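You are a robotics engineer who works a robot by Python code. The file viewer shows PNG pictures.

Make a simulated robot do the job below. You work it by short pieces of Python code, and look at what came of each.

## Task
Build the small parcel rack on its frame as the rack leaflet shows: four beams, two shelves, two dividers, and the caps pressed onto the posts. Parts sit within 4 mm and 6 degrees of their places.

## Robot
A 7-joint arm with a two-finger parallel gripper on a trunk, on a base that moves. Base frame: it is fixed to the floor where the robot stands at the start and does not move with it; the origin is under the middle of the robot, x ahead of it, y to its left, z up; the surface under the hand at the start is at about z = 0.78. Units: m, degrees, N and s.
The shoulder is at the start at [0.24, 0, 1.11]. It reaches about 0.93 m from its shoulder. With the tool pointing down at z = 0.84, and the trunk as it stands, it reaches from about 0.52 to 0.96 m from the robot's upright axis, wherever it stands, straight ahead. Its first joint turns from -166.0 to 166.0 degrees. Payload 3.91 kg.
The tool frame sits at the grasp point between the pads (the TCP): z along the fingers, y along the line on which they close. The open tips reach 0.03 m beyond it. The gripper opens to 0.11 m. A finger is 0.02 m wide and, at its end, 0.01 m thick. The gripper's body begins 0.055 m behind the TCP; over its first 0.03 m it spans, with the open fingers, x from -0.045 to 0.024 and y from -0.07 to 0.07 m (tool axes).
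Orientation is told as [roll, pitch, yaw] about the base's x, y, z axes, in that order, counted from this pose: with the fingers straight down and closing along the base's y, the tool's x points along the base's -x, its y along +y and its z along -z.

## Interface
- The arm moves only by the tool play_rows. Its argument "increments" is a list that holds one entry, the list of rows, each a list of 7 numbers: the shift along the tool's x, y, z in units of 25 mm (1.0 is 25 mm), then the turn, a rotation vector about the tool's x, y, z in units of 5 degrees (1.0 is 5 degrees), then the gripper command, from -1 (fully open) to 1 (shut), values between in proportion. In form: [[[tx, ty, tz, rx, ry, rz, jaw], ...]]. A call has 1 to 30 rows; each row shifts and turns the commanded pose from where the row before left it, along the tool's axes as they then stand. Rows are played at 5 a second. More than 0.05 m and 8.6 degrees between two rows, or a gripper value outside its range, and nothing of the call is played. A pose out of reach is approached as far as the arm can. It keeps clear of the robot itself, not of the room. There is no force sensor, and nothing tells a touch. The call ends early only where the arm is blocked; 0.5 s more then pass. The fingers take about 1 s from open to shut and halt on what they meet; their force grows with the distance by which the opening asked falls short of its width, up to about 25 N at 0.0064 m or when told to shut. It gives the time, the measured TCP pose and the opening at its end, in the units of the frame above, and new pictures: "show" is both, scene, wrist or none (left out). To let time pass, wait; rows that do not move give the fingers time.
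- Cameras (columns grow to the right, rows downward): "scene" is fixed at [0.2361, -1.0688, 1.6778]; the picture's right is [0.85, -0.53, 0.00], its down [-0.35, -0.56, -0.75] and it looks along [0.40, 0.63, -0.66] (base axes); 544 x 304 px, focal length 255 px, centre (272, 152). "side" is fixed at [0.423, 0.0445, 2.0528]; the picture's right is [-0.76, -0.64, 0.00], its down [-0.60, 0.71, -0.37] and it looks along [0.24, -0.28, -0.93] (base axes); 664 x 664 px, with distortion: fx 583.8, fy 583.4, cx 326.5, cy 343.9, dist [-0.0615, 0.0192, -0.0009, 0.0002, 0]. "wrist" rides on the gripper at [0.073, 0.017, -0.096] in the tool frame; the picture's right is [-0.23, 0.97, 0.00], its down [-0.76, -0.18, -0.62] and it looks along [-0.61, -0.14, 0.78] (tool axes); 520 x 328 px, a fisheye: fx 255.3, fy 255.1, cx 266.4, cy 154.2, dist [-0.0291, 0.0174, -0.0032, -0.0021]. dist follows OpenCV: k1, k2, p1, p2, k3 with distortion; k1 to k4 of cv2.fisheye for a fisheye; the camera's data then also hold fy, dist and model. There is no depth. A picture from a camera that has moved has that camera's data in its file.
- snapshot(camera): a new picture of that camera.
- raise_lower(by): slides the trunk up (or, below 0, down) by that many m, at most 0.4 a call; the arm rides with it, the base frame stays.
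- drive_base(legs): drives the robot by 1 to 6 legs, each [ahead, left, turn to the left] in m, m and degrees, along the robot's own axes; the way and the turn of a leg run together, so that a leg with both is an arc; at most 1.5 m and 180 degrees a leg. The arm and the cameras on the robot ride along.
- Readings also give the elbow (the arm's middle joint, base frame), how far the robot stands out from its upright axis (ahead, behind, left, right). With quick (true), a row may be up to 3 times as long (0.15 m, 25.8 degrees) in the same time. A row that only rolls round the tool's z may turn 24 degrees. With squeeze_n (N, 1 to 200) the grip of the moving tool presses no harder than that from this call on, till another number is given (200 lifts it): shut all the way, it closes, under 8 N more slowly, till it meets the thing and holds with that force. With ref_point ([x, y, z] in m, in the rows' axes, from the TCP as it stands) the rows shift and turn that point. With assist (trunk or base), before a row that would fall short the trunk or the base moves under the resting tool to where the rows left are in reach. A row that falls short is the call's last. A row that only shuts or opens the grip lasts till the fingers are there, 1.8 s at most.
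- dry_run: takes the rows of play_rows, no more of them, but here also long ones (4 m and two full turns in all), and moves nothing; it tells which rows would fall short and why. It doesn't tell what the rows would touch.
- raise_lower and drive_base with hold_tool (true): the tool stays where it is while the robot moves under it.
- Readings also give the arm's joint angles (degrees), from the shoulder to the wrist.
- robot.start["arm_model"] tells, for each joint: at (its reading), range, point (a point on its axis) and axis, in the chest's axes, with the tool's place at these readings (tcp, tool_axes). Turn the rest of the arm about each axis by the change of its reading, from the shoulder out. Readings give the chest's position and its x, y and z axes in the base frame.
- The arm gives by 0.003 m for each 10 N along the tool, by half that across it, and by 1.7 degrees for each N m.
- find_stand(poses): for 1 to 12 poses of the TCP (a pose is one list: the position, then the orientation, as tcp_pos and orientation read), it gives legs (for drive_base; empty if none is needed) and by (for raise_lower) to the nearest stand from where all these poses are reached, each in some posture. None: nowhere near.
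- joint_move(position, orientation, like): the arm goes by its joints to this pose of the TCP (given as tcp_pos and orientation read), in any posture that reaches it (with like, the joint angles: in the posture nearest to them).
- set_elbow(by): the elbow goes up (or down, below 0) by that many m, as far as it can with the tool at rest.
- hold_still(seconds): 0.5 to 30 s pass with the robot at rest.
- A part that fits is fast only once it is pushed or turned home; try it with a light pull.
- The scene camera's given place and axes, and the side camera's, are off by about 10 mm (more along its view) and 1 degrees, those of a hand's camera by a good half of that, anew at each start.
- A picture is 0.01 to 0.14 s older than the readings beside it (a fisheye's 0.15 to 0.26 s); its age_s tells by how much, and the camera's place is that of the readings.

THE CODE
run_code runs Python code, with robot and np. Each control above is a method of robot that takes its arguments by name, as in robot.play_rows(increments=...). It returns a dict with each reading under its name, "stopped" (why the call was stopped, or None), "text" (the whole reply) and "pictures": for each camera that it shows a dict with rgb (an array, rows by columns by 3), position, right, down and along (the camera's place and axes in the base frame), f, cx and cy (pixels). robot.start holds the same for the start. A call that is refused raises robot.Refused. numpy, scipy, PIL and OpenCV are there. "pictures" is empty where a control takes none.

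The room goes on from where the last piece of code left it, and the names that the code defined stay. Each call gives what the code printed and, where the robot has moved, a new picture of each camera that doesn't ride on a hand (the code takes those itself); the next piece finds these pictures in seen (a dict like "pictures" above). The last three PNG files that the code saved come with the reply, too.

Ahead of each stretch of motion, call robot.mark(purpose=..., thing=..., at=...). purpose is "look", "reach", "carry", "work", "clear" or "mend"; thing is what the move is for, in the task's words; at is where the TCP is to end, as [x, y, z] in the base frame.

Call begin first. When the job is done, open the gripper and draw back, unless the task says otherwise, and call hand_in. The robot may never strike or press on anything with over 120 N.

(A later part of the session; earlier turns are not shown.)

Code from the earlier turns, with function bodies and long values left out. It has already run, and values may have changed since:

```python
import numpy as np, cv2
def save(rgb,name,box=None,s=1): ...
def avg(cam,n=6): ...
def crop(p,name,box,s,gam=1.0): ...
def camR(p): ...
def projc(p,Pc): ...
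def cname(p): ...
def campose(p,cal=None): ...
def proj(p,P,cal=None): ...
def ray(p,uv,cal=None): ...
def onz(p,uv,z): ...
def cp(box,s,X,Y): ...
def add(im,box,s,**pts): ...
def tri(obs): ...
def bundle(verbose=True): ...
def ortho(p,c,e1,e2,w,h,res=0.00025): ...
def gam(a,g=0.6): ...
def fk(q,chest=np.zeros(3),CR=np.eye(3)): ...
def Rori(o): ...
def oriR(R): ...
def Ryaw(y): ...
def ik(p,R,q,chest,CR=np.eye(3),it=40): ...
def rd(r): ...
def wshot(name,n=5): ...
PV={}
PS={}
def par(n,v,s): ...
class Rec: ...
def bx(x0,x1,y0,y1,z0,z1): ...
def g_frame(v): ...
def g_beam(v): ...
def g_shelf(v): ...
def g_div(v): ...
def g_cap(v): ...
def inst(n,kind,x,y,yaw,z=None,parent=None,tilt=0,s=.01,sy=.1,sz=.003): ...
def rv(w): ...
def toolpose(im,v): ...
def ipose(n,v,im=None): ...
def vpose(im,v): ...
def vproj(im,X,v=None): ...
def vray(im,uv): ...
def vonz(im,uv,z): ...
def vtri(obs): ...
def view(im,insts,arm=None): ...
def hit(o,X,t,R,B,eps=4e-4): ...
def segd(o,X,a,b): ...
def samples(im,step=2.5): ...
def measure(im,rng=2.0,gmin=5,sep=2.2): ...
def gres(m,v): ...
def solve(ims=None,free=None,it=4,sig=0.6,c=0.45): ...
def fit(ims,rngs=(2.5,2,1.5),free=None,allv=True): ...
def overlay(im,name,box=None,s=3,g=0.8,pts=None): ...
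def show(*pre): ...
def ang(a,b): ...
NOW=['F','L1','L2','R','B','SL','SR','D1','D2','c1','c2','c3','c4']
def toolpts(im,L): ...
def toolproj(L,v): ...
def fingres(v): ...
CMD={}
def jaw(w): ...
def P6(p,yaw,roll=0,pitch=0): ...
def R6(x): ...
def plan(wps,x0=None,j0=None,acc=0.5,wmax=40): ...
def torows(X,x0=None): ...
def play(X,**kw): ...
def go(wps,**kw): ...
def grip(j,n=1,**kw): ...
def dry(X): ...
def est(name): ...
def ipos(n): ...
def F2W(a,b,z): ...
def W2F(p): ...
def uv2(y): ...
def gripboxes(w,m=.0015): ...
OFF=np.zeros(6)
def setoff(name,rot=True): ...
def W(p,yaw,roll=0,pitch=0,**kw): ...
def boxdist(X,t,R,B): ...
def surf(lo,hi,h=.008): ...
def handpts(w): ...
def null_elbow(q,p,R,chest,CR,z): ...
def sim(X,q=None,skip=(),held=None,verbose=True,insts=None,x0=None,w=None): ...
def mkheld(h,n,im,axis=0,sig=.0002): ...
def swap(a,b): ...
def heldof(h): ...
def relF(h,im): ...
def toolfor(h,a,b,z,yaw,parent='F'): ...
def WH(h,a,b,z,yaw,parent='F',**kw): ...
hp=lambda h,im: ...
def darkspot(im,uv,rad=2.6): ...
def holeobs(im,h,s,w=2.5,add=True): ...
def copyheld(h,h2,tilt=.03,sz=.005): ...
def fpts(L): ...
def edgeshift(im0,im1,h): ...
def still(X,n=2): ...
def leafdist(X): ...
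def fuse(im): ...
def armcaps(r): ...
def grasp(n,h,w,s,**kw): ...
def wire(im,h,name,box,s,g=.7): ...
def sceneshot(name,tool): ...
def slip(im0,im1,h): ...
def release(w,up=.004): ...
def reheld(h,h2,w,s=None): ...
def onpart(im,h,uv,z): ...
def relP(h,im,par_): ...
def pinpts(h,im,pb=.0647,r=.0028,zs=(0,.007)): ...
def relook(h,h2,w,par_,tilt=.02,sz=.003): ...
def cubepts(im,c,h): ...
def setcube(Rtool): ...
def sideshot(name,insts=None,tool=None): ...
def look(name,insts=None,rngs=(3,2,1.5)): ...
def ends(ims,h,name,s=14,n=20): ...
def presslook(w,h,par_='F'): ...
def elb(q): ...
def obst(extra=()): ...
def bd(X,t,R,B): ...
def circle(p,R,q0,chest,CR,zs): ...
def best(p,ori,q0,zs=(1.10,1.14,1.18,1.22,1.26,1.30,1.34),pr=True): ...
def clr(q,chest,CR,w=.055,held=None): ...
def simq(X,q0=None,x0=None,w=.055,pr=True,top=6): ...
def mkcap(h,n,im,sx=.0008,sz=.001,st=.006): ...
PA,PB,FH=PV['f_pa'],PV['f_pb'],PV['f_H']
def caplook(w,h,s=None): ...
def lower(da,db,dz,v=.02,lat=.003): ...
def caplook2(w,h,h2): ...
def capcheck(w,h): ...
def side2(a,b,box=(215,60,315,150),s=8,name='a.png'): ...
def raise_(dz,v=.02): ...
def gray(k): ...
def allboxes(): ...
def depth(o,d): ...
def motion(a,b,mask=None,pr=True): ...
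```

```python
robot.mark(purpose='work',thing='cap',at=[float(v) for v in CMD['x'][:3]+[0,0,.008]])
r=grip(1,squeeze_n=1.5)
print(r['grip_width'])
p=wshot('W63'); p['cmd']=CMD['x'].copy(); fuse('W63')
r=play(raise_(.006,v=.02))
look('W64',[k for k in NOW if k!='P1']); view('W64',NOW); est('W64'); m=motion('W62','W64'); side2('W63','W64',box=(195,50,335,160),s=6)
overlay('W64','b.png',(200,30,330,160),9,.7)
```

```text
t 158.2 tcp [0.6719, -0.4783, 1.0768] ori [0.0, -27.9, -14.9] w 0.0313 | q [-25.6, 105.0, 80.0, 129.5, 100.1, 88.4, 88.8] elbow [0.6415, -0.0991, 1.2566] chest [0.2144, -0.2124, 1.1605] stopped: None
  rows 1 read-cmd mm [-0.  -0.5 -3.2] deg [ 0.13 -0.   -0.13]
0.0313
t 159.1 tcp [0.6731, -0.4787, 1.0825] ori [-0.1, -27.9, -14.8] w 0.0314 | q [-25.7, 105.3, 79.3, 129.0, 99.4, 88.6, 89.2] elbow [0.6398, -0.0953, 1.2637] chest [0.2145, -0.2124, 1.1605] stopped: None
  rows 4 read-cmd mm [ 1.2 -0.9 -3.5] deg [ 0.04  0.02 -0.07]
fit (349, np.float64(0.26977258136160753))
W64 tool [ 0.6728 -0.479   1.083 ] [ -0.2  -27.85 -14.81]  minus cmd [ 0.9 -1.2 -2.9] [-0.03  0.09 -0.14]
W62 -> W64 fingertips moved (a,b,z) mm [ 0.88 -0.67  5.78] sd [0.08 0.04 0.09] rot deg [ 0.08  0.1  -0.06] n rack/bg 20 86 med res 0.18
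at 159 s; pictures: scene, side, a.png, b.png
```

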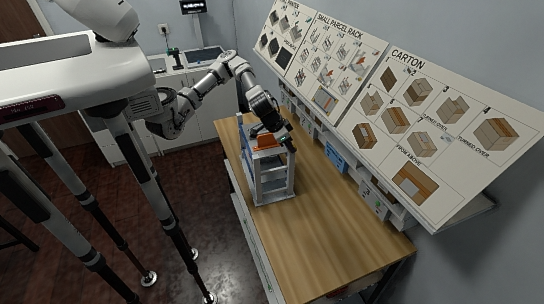

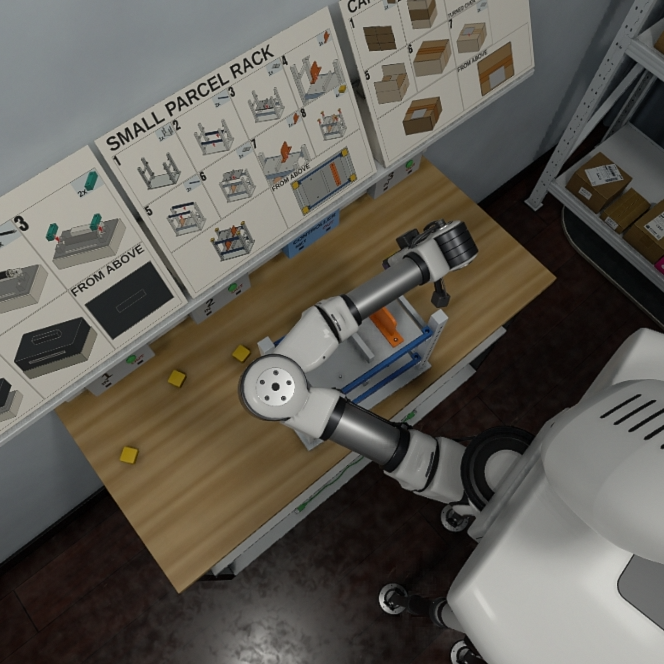

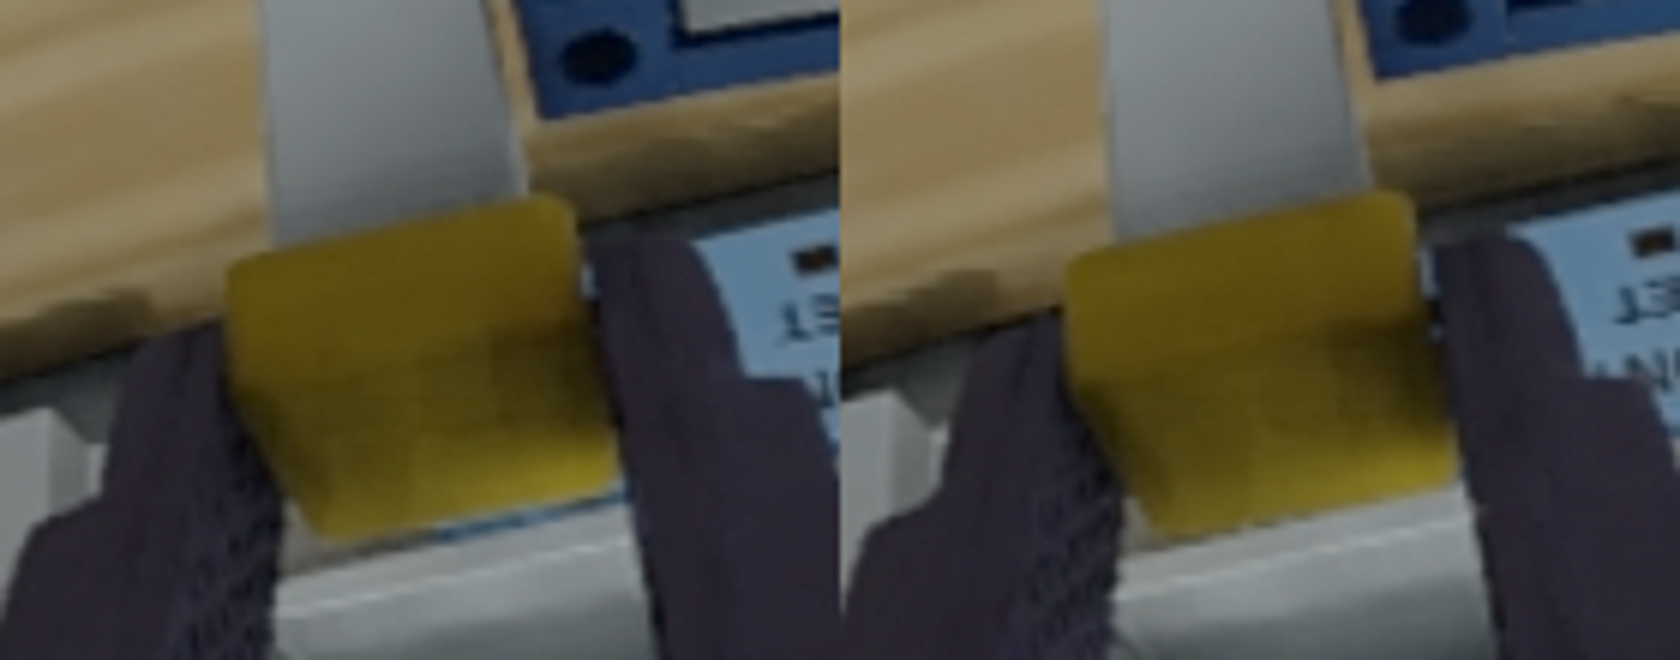

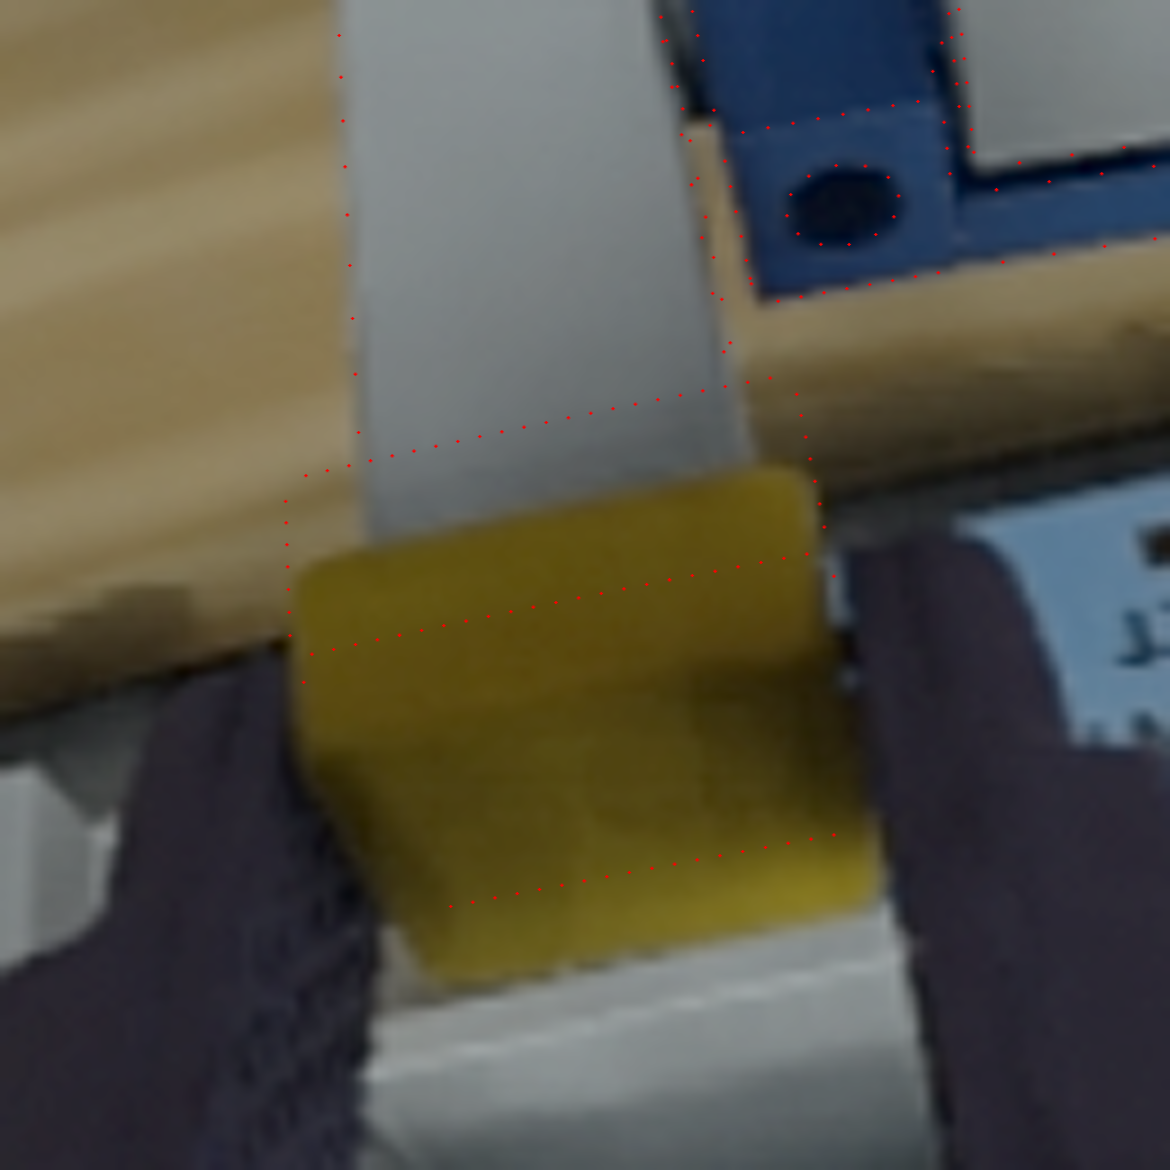

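```python
robot.mark(purpose='mend',thing='cap',at=[float(v) for v in CMD['x'][:3]-[0,0,.004]])
x=CMD['x'].copy(); x[2]-=.004
X=np.array([np.r_[x+[0,0,.002,0,0,0],1],np.r_[x,1],np.r_[x,1],np.r_[x,jaw(.042)]])
r=play(X)
look('W65',[k for k in NOW if k!='P1']); view('W65',NOW); est('W65'); m=motion('W62','W65'); side2('W62','W65',box=(195,50,335,160),s=6)
overlay('W65','b.png',(200,30,330,160),9,.7); overlay('W62','c.png',(200,30,330,160),9,.7)
```

```text
t 160.4 tcp [0.6732, -0.478, 1.0781] ori [-0.1, -28.1, -14.9] w 0.0423 | q [-25.6, 105.1, 79.9, 129.3, 100.0, 88.3, 89.0] elbow [0.6422, -0.097, 1.2622] chest [0.2144, -0.2124, 1.1605] stopped: None
  rows 4 read-cmd mm [ 1.3 -0.2 -3.9] deg [-0.01 -0.17 -0.17]
fit (336, np.float64(0.1952155979874436))
W65 tool [ 0.673  -0.4792  1.0786] [ -0.15 -28.   -14.84]  minus cmd [ 1.1 -1.3 -3.4] [-0.02 -0.06 -0.14]
W62 -> W65 fingertips moved (a,b,z) mm [ 1.31 -0.72  1.29] sd [0.07 0.03 0.08] rot deg [ 0.09  0.13 -0.09] n rack/bg 23 96 med res 0.12
at 160 s; pictures: scene, side, a.png, b.png, c.png
```

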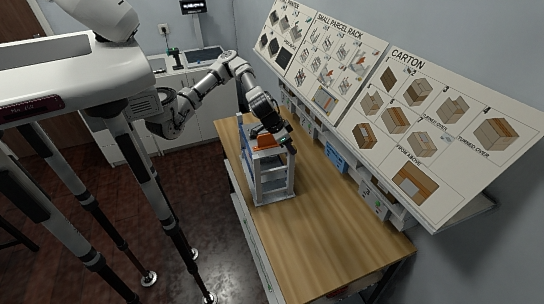

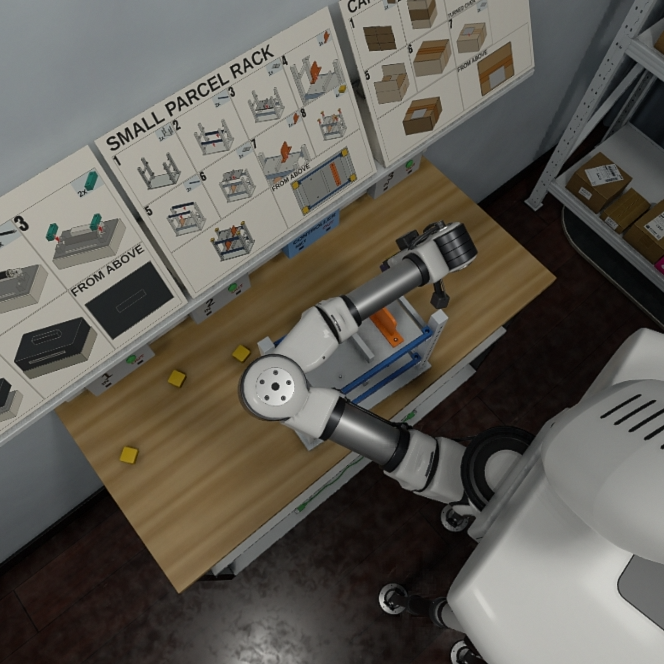

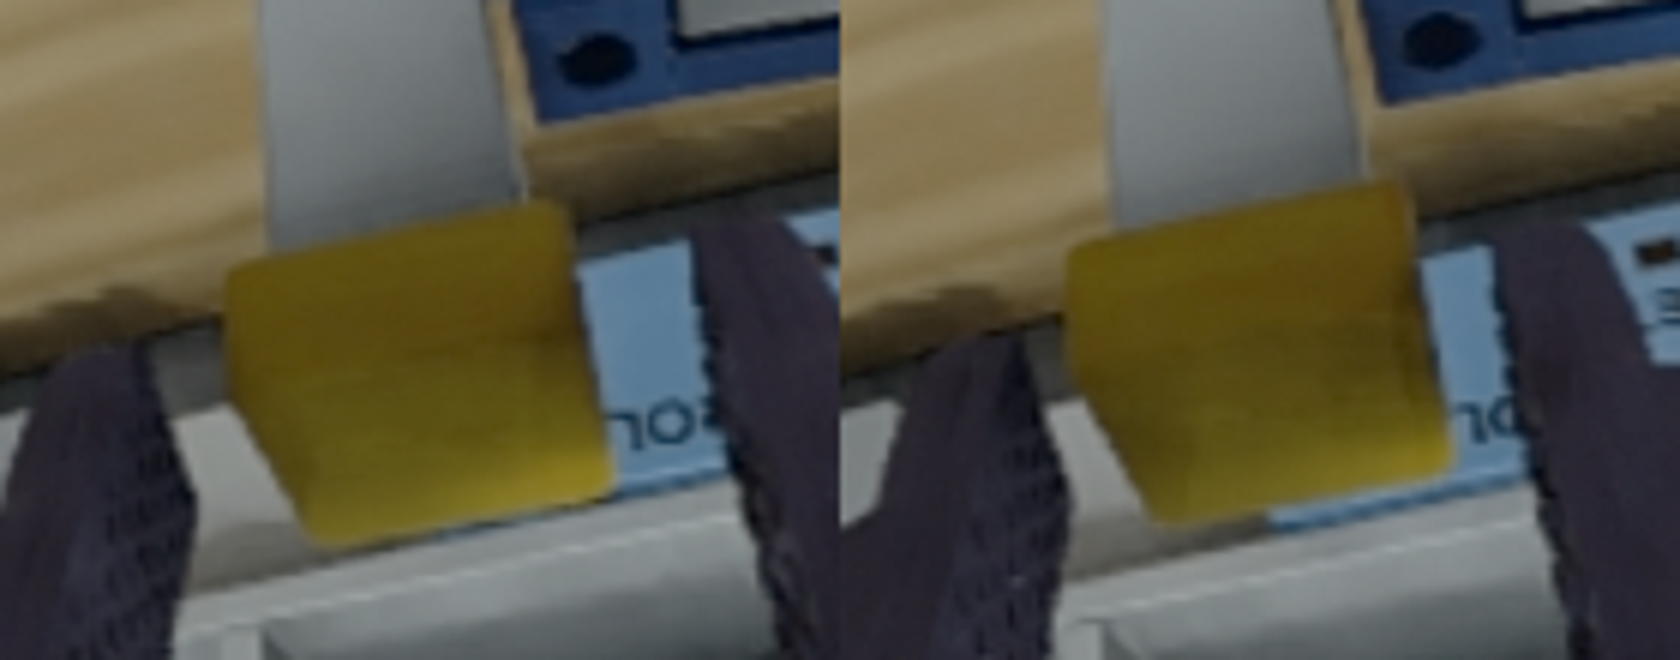

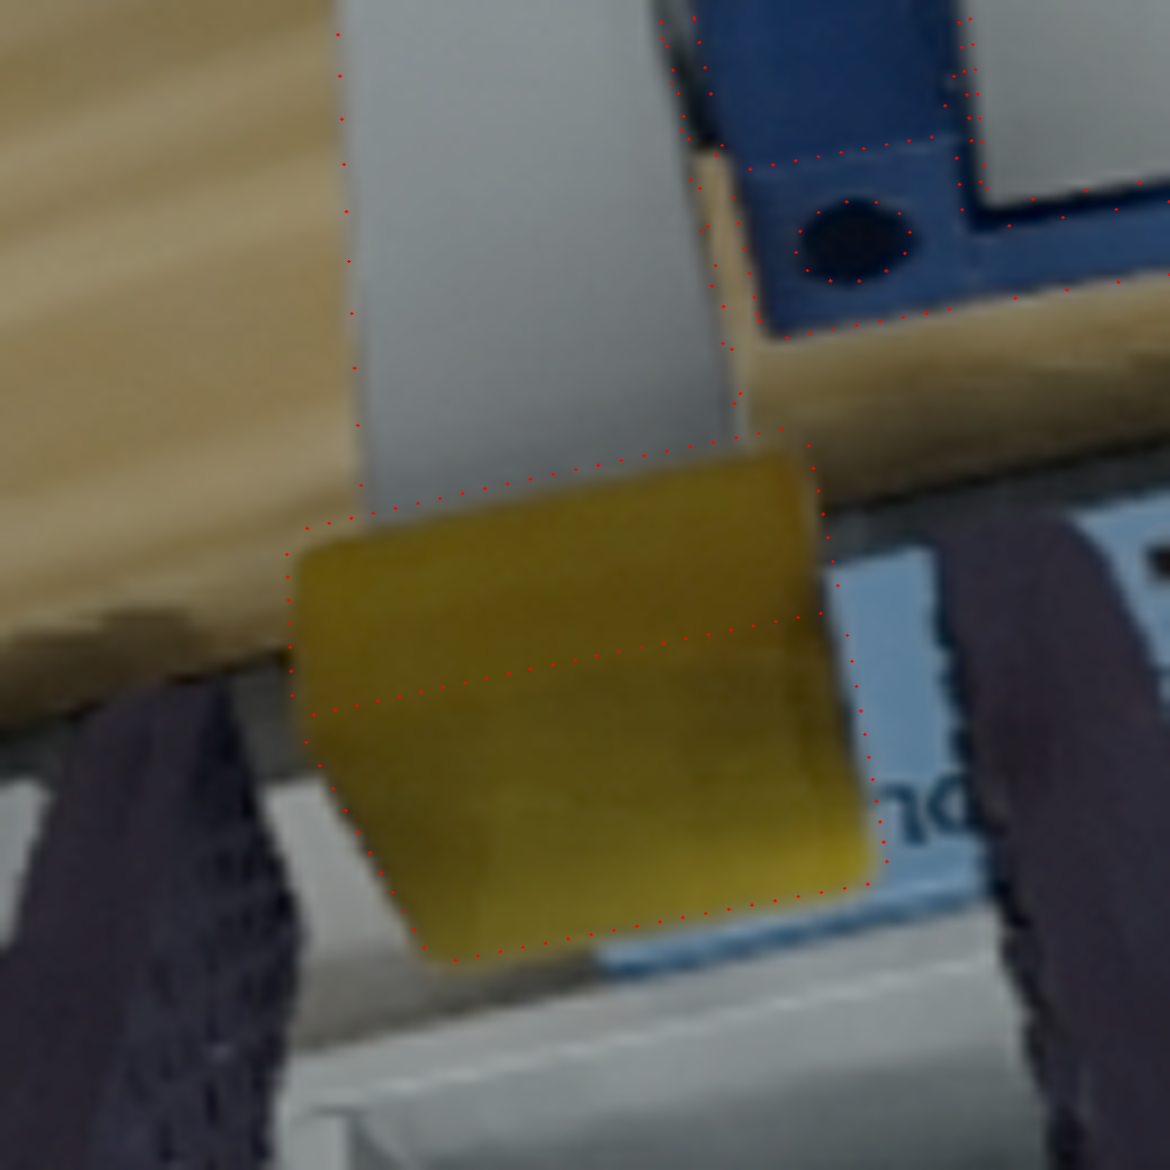

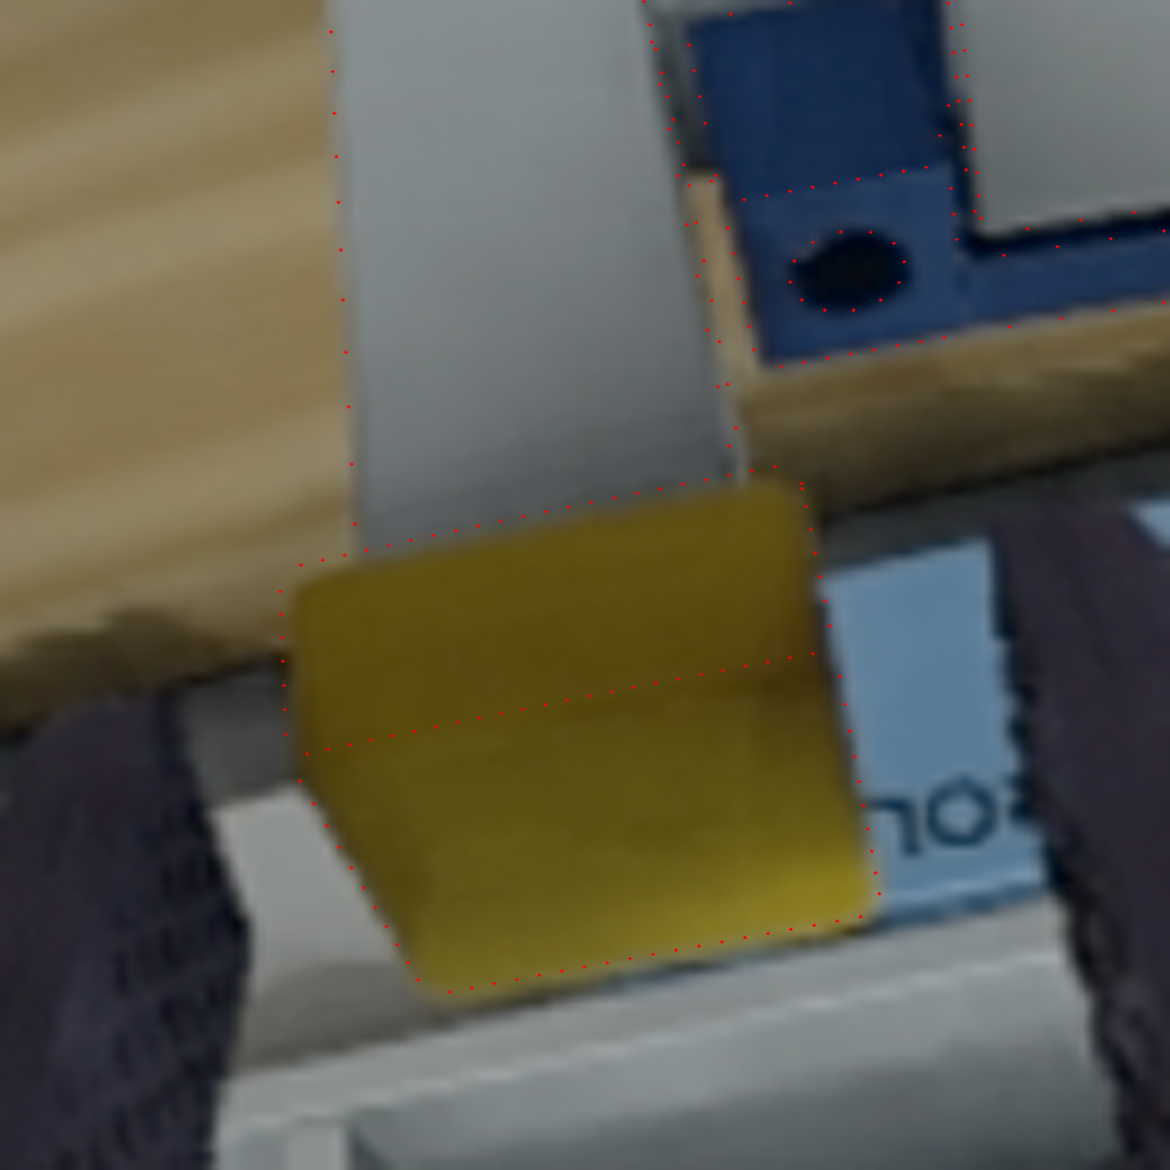

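```python
FY=float(ipos('F')[1]); CT=FH-.0093+PV['c_h']
OFF[:]=[.0007,-.0008,-.002,0,0,-.15]
x=CMD['x'].copy(); x1=x.copy(); x1[2]+=.02
top=F2W(PA,-PB,CT+.03)
robot.mark(purpose='work',thing='cap',at=[float(v) for v in top])
X=plan([dict(x=x1,v=.06,r=.004),W(top+[0,0,.009],FY,v=.06,j=1)])
X=still(X); print(X.round(3)); simq(X,w=.04)
r=play(X,squeeze_n=200)
look('W66'); est('W66'); overlay('W66','a.png')
t,R=toolpose('W66',PV); print('tips in frame',(W2F(t+R[:,2]*.03)-[PA,-PB,CT])*1000)
```

```text
[[  0.672  -0.478   1.09   -0.14  -27.931 -14.708   0.236]
 [  0.672  -0.478   1.102  -0.138 -27.547 -14.708   0.247]
 [  0.674  -0.478   1.101  -0.115 -23.009 -14.718   0.371]
 [  0.677  -0.479   1.1    -0.077 -15.444 -14.735   0.578]
 [  0.681  -0.48    1.1    -0.038  -7.637 -14.751   0.791]
 [  0.683  -0.481   1.099  -0.01   -1.918 -14.764   0.948]
 [  0.684  -0.481   1.099   0.      0.    -14.768   1.   ]
 [  0.684  -0.481   1.099   0.      0.    -14.768   1.   ]
 [  0.684  -0.481   1.099   0.      0.    -14.768   1.   ]]
n 9 q end [-20 102  77 108  75  98 104] elbow z 1.241 [('fing-rack', 7, 0), ('body-rack', 50, 0), ('cam-rack', 61, 0), ('body-leaf', 69, 6), ('wrist-leaf', 78, 6), ('wrist-rack', 93, 0)]
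t 162.5 tcp [0.6846, -0.4818, 1.0967] ori [0.0, 0.0, -15.0] w 0.0001 | q [-20.5, 102.1, 77.7, 108.2, 74.4, 97.6, 104.4] elbow [0.6564, -0.1277, 1.2444] chest [0.2144, -0.2124, 1.1605] stopped: None
  rows 9 read-cmd mm [ 0.4 -0.7 -1.9] deg [ 0.    0.   -0.23]
fit (567, np.float64(0.20192456271944928))
W66 tool [ 0.6852 -0.4816  1.0956] [ -0.09   0.01 -14.91]  minus cmd [ 1.  -0.5 -3. ] [-0.08  0.03 -0.14]
tips in frame [0.1692 0.3357 7.9882]
at 163 s; pictures: scene, side, a.png
```

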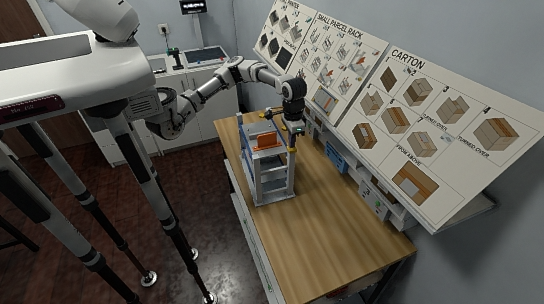

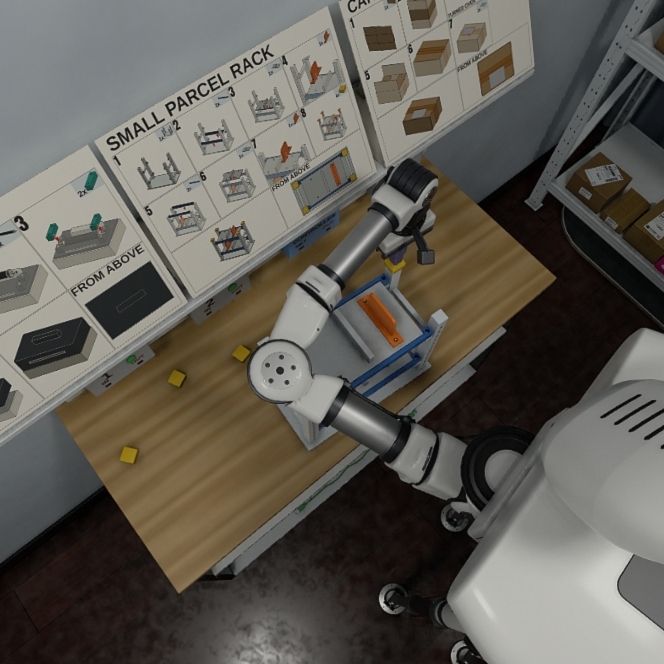

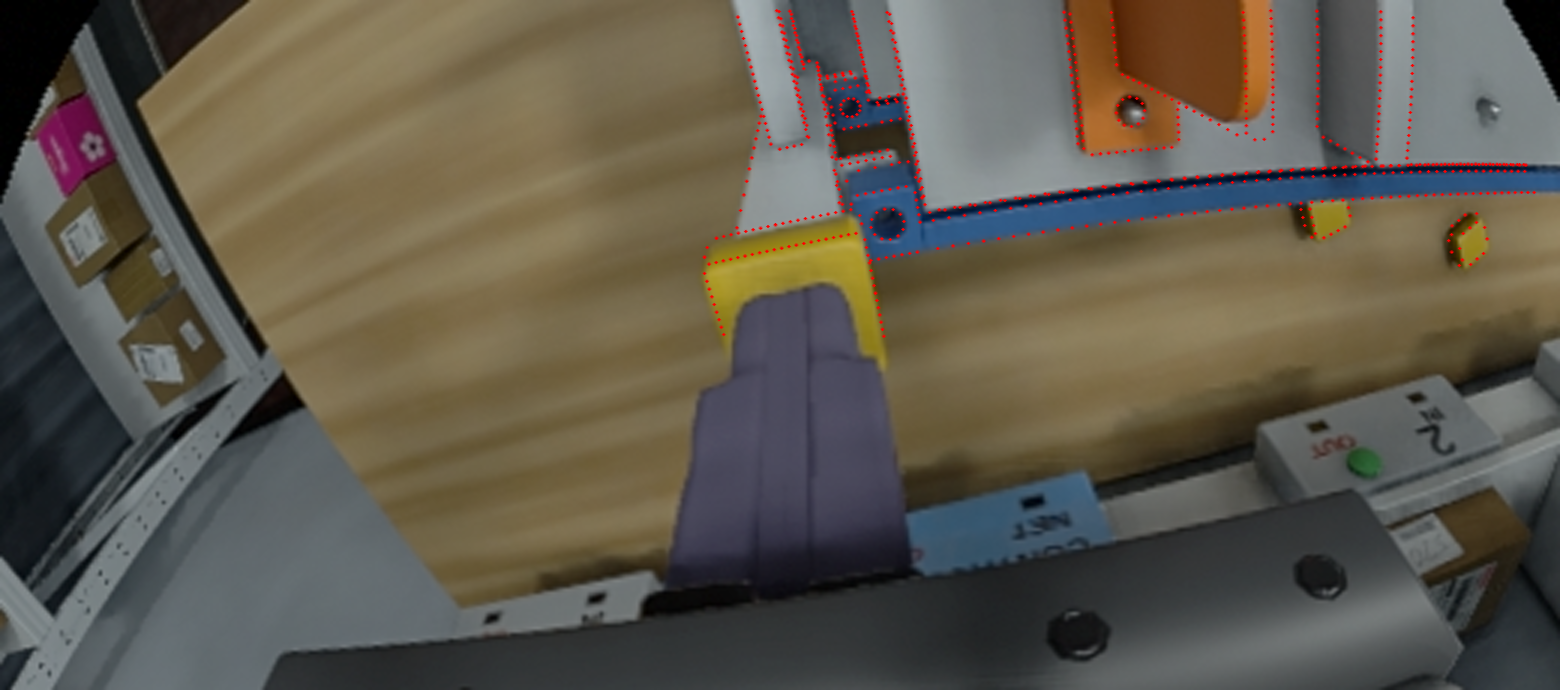

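```python
r=play(lower(0,0,.023,v=.025))
def tipcheck(w,sa,sb,skip):
    p=wshot(w); p['cmd']=CMD['x'].copy(); fuse(w); view(w,[k for k in NOW if k!=skip])
    for i in range(3): PS[w+'.t%d'%i]=.0015
    fit([w],(3,2,1.5),free=lambda k:k.startswith(w+'.'),allv=False); view(w,NOW); est(w)
    t,R=toolpose(w,PV); print('tips off nominal cap top mm',((W2F(t+R[:,2]*.03)-[sa*PA,sb*PB,CT])*1000).round(2))
tipcheck('W67',1,-1,'P1'); overlay('W67','a.png',(200,30,330,160),9,.7); overlay('W66','b.png',(200,30,330,160),9,.7)
```

```text
t 164.0 tcp [0.6863, -0.4819, 1.0892] ori [-0.2, -0.5, -14.8] w 0.0001 | q [-20.5, 101.5, 78.5, 108.7, 75.6, 96.7, 104.3] elbow [0.6525, -0.126, 1.2372] chest [0.2114, -0.2128, 1.1622] stopped: None
  rows 7 read-cmd mm [ 2.1 -0.8 13.6] deg [-0.32 -0.43 -0.03]
fit (558, np.float64(0.17589028515123034))
W67 tool [ 0.6857 -0.4819  1.0892] [ -0.24  -0.46 -14.8 ]  minus cmd [ 1.5 -0.8 13.6] [-0.35 -0.38 -0.04]
tips off nominal cap top mm [0.99 0.12 1.6 ]
at 164 s; pictures: scene, side, a.png, b.png
```

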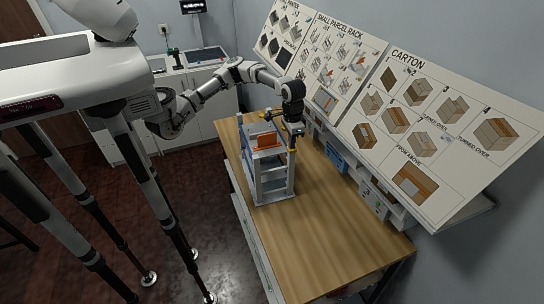

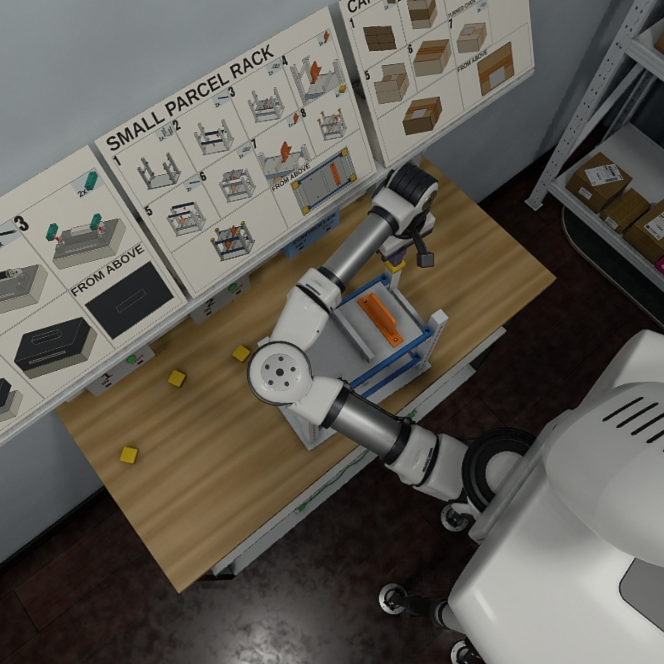

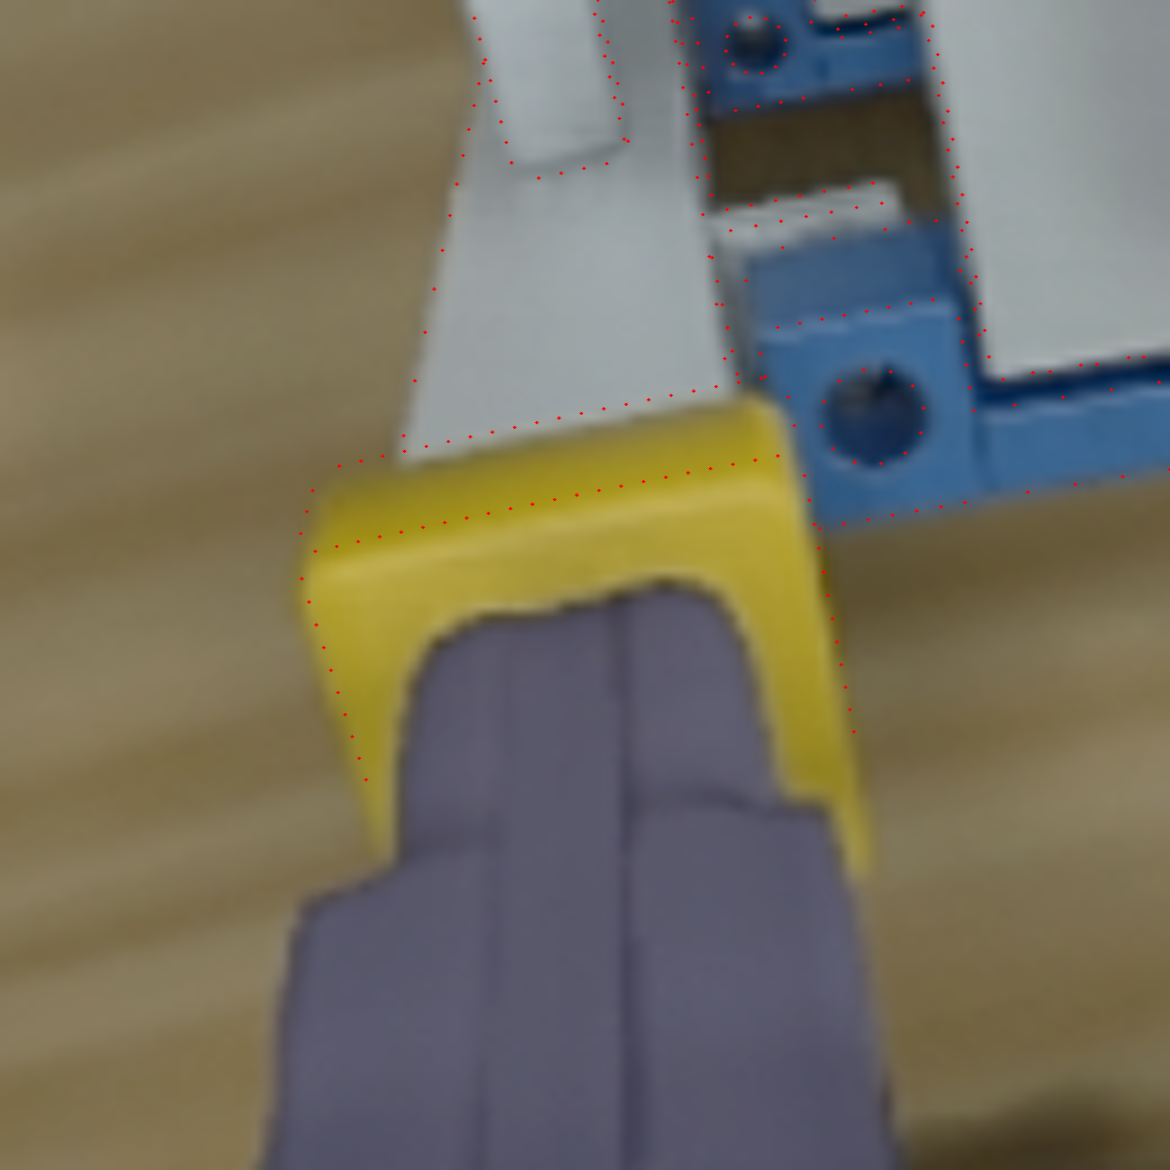

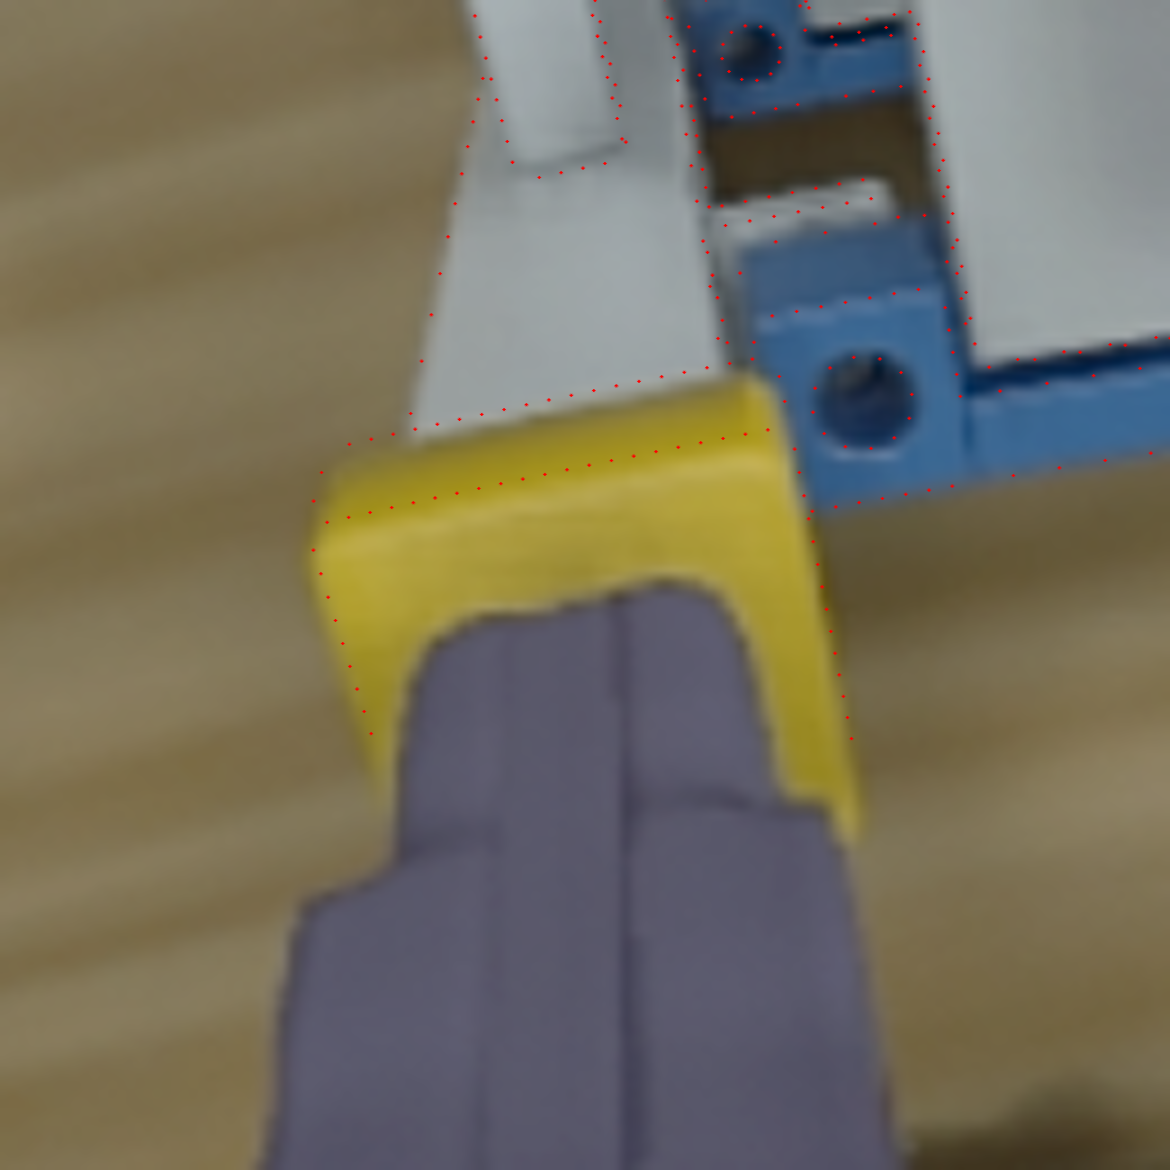

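```python
x=CMD['x'].copy(); xu=x.copy(); xu[2]+=.0166+.005; xd=xu.copy(); xd[2]-=.005+.009
X=np.vstack([plan([dict(x=xu,v=.06)]),np.r_[xu,jaw(.043)][None]])
r=play(X)
r=play(still(plan([dict(x=xd,v=.04)])))
look('W68'); est('W68'); overlay('W68','a.png',(200,30,330,160),9,.7)
t,R=toolpose('W68',PV); print('tips in frame',(W2F(t+R[:,2]*.03)-[PA,-PB,CT])*1000)
fit(['W62','W65','W66','W68'],(2,1.5),free=lambda k:k.startswith('P1.'),allv=False); show('P1.')
```

```text
t 165.7 tcp [0.6846, -0.481, 1.0961] ori [0.0, -0.2, -14.9] w 0.0424 | q [-20.4, 102.2, 77.8, 108.4, 74.6, 97.5, 104.2] elbow [0.6502, -0.125, 1.2442] chest [0.2134, -0.2136, 1.1609] stopped: None
  rows 4 read-cmd mm [ 0.4  0.1 -1.1] deg [-0.05 -0.19 -0.13]
t 166.8 tcp [0.6841, -0.4819, 1.082] ori [0.0, -0.1, -14.9] w 0.0424 | q [-20.6, 101.2, 79.0, 109.2, 75.7, 96.5, 103.9] elbow [0.6542, -0.1236, 1.238] chest [0.2134, -0.2136, 1.1609] stopped: None
  rows 5 read-cmd mm [-0.1 -0.8 -1.2] deg [-0.03 -0.1  -0.13]
fit (630, np.float64(0.1929332248672411))
W68 tool [ 0.6845 -0.4822  1.0819] [  0.05  -0.09 -14.91]  minus cmd [ 0.3 -1.1 -1.3] [ 0.02 -0.1  -0.15]
tips in frame [-0.2734 -0.3282 -5.7451]
fit (313, np.float64(0.42035028383057726))
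P1.x=70.05(0.13) P1.y=-150.05(0.09) P1.yaw=-0.06(0.27) P1.z=265.21(0.12) P1.rx=-0.21(0.37) P1.ry=0.16(0.29)
at 167 s; pictures: scene, side, a.png
```

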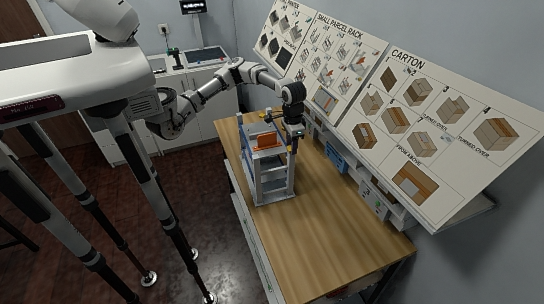

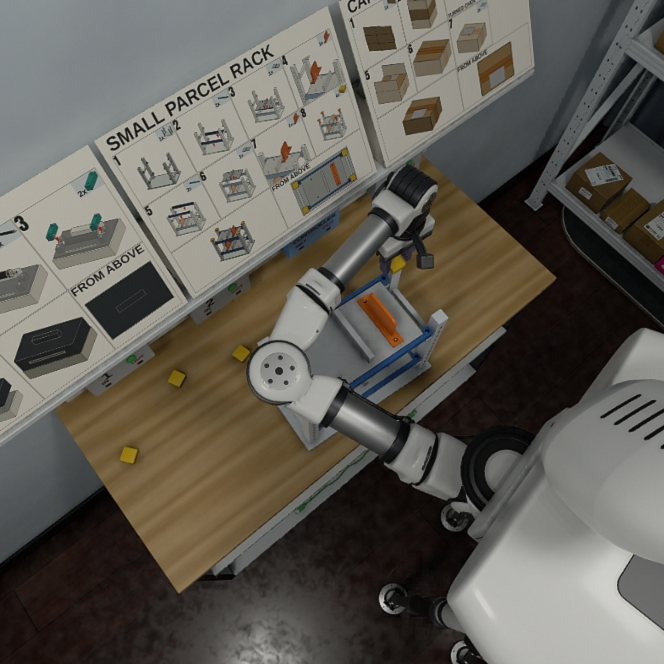

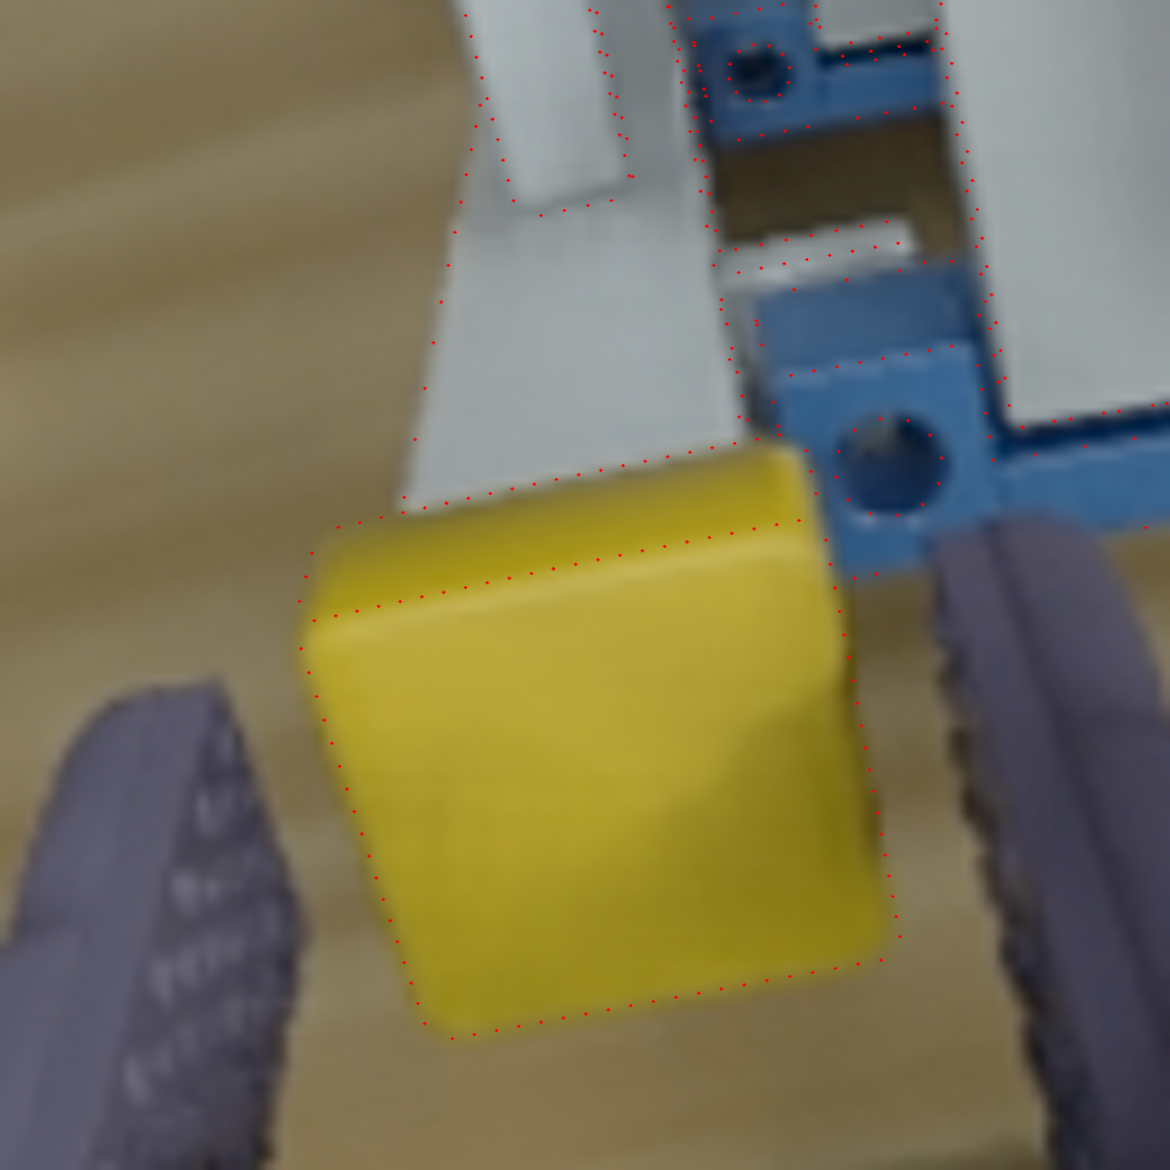

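```python
r=grip(1,squeeze_n=1.0)
p=wshot('W69'); p['cmd']=CMD['x'].copy(); fuse('W69')
r=play(raise_(.004,v=.02))
look('W70',[k for k in NOW if k!='P1']); view('W70',NOW); est('W70'); m=motion('W68','W70'); side2('W69','W70',box=(195,50,335,160),s=6)
overlay('W70','b.png',(200,30,330,160),9,.7)
```

```text
t 169.0 tcp [0.6842, -0.4817, 1.0823] ori [0.0, -0.1, -14.9] w 0.0315 | q [-20.6, 101.3, 79.0, 109.2, 75.7, 96.5, 103.9] elbow [0.6541, -0.125, 1.2365] chest [0.2134, -0.2136, 1.1609] stopped: None
  rows 1 read-cmd mm [-0.  -0.6 -0.9] deg [-0.03 -0.1  -0.13]
t 170.1 tcp [0.6841, -0.4826, 1.0859] ori [0.0, -0.1, -14.9] w 0.0315 | q [-20.5, 101.5, 78.7, 109.0, 75.4, 96.8, 104.0] elbow [0.654, -0.125, 1.2394] chest [0.2135, -0.2136, 1.1609] stopped: None
  rows 4 read-cmd mm [-0.1 -1.5 -1.3] deg [-0.03 -0.1  -0.13]
fit (550, np.float64(0.1802940457143945))
W70 tool [ 0.6849 -0.4821  1.0857] [  0.01   0.01 -14.8 ]  minus cmd [ 0.7 -1.  -1.5] [ 0.01  0.   -0.04]
W68 -> W70 fingertips moved (a,b,z) mm [0.01 0.11 3.46] sd [0.05 0.05 0.06] rot deg [ 0.07 -0.02 -0.01] n rack/bg 35 86 med res 0.06
at 170 s; pictures: scene, side, a.png, b.png
```

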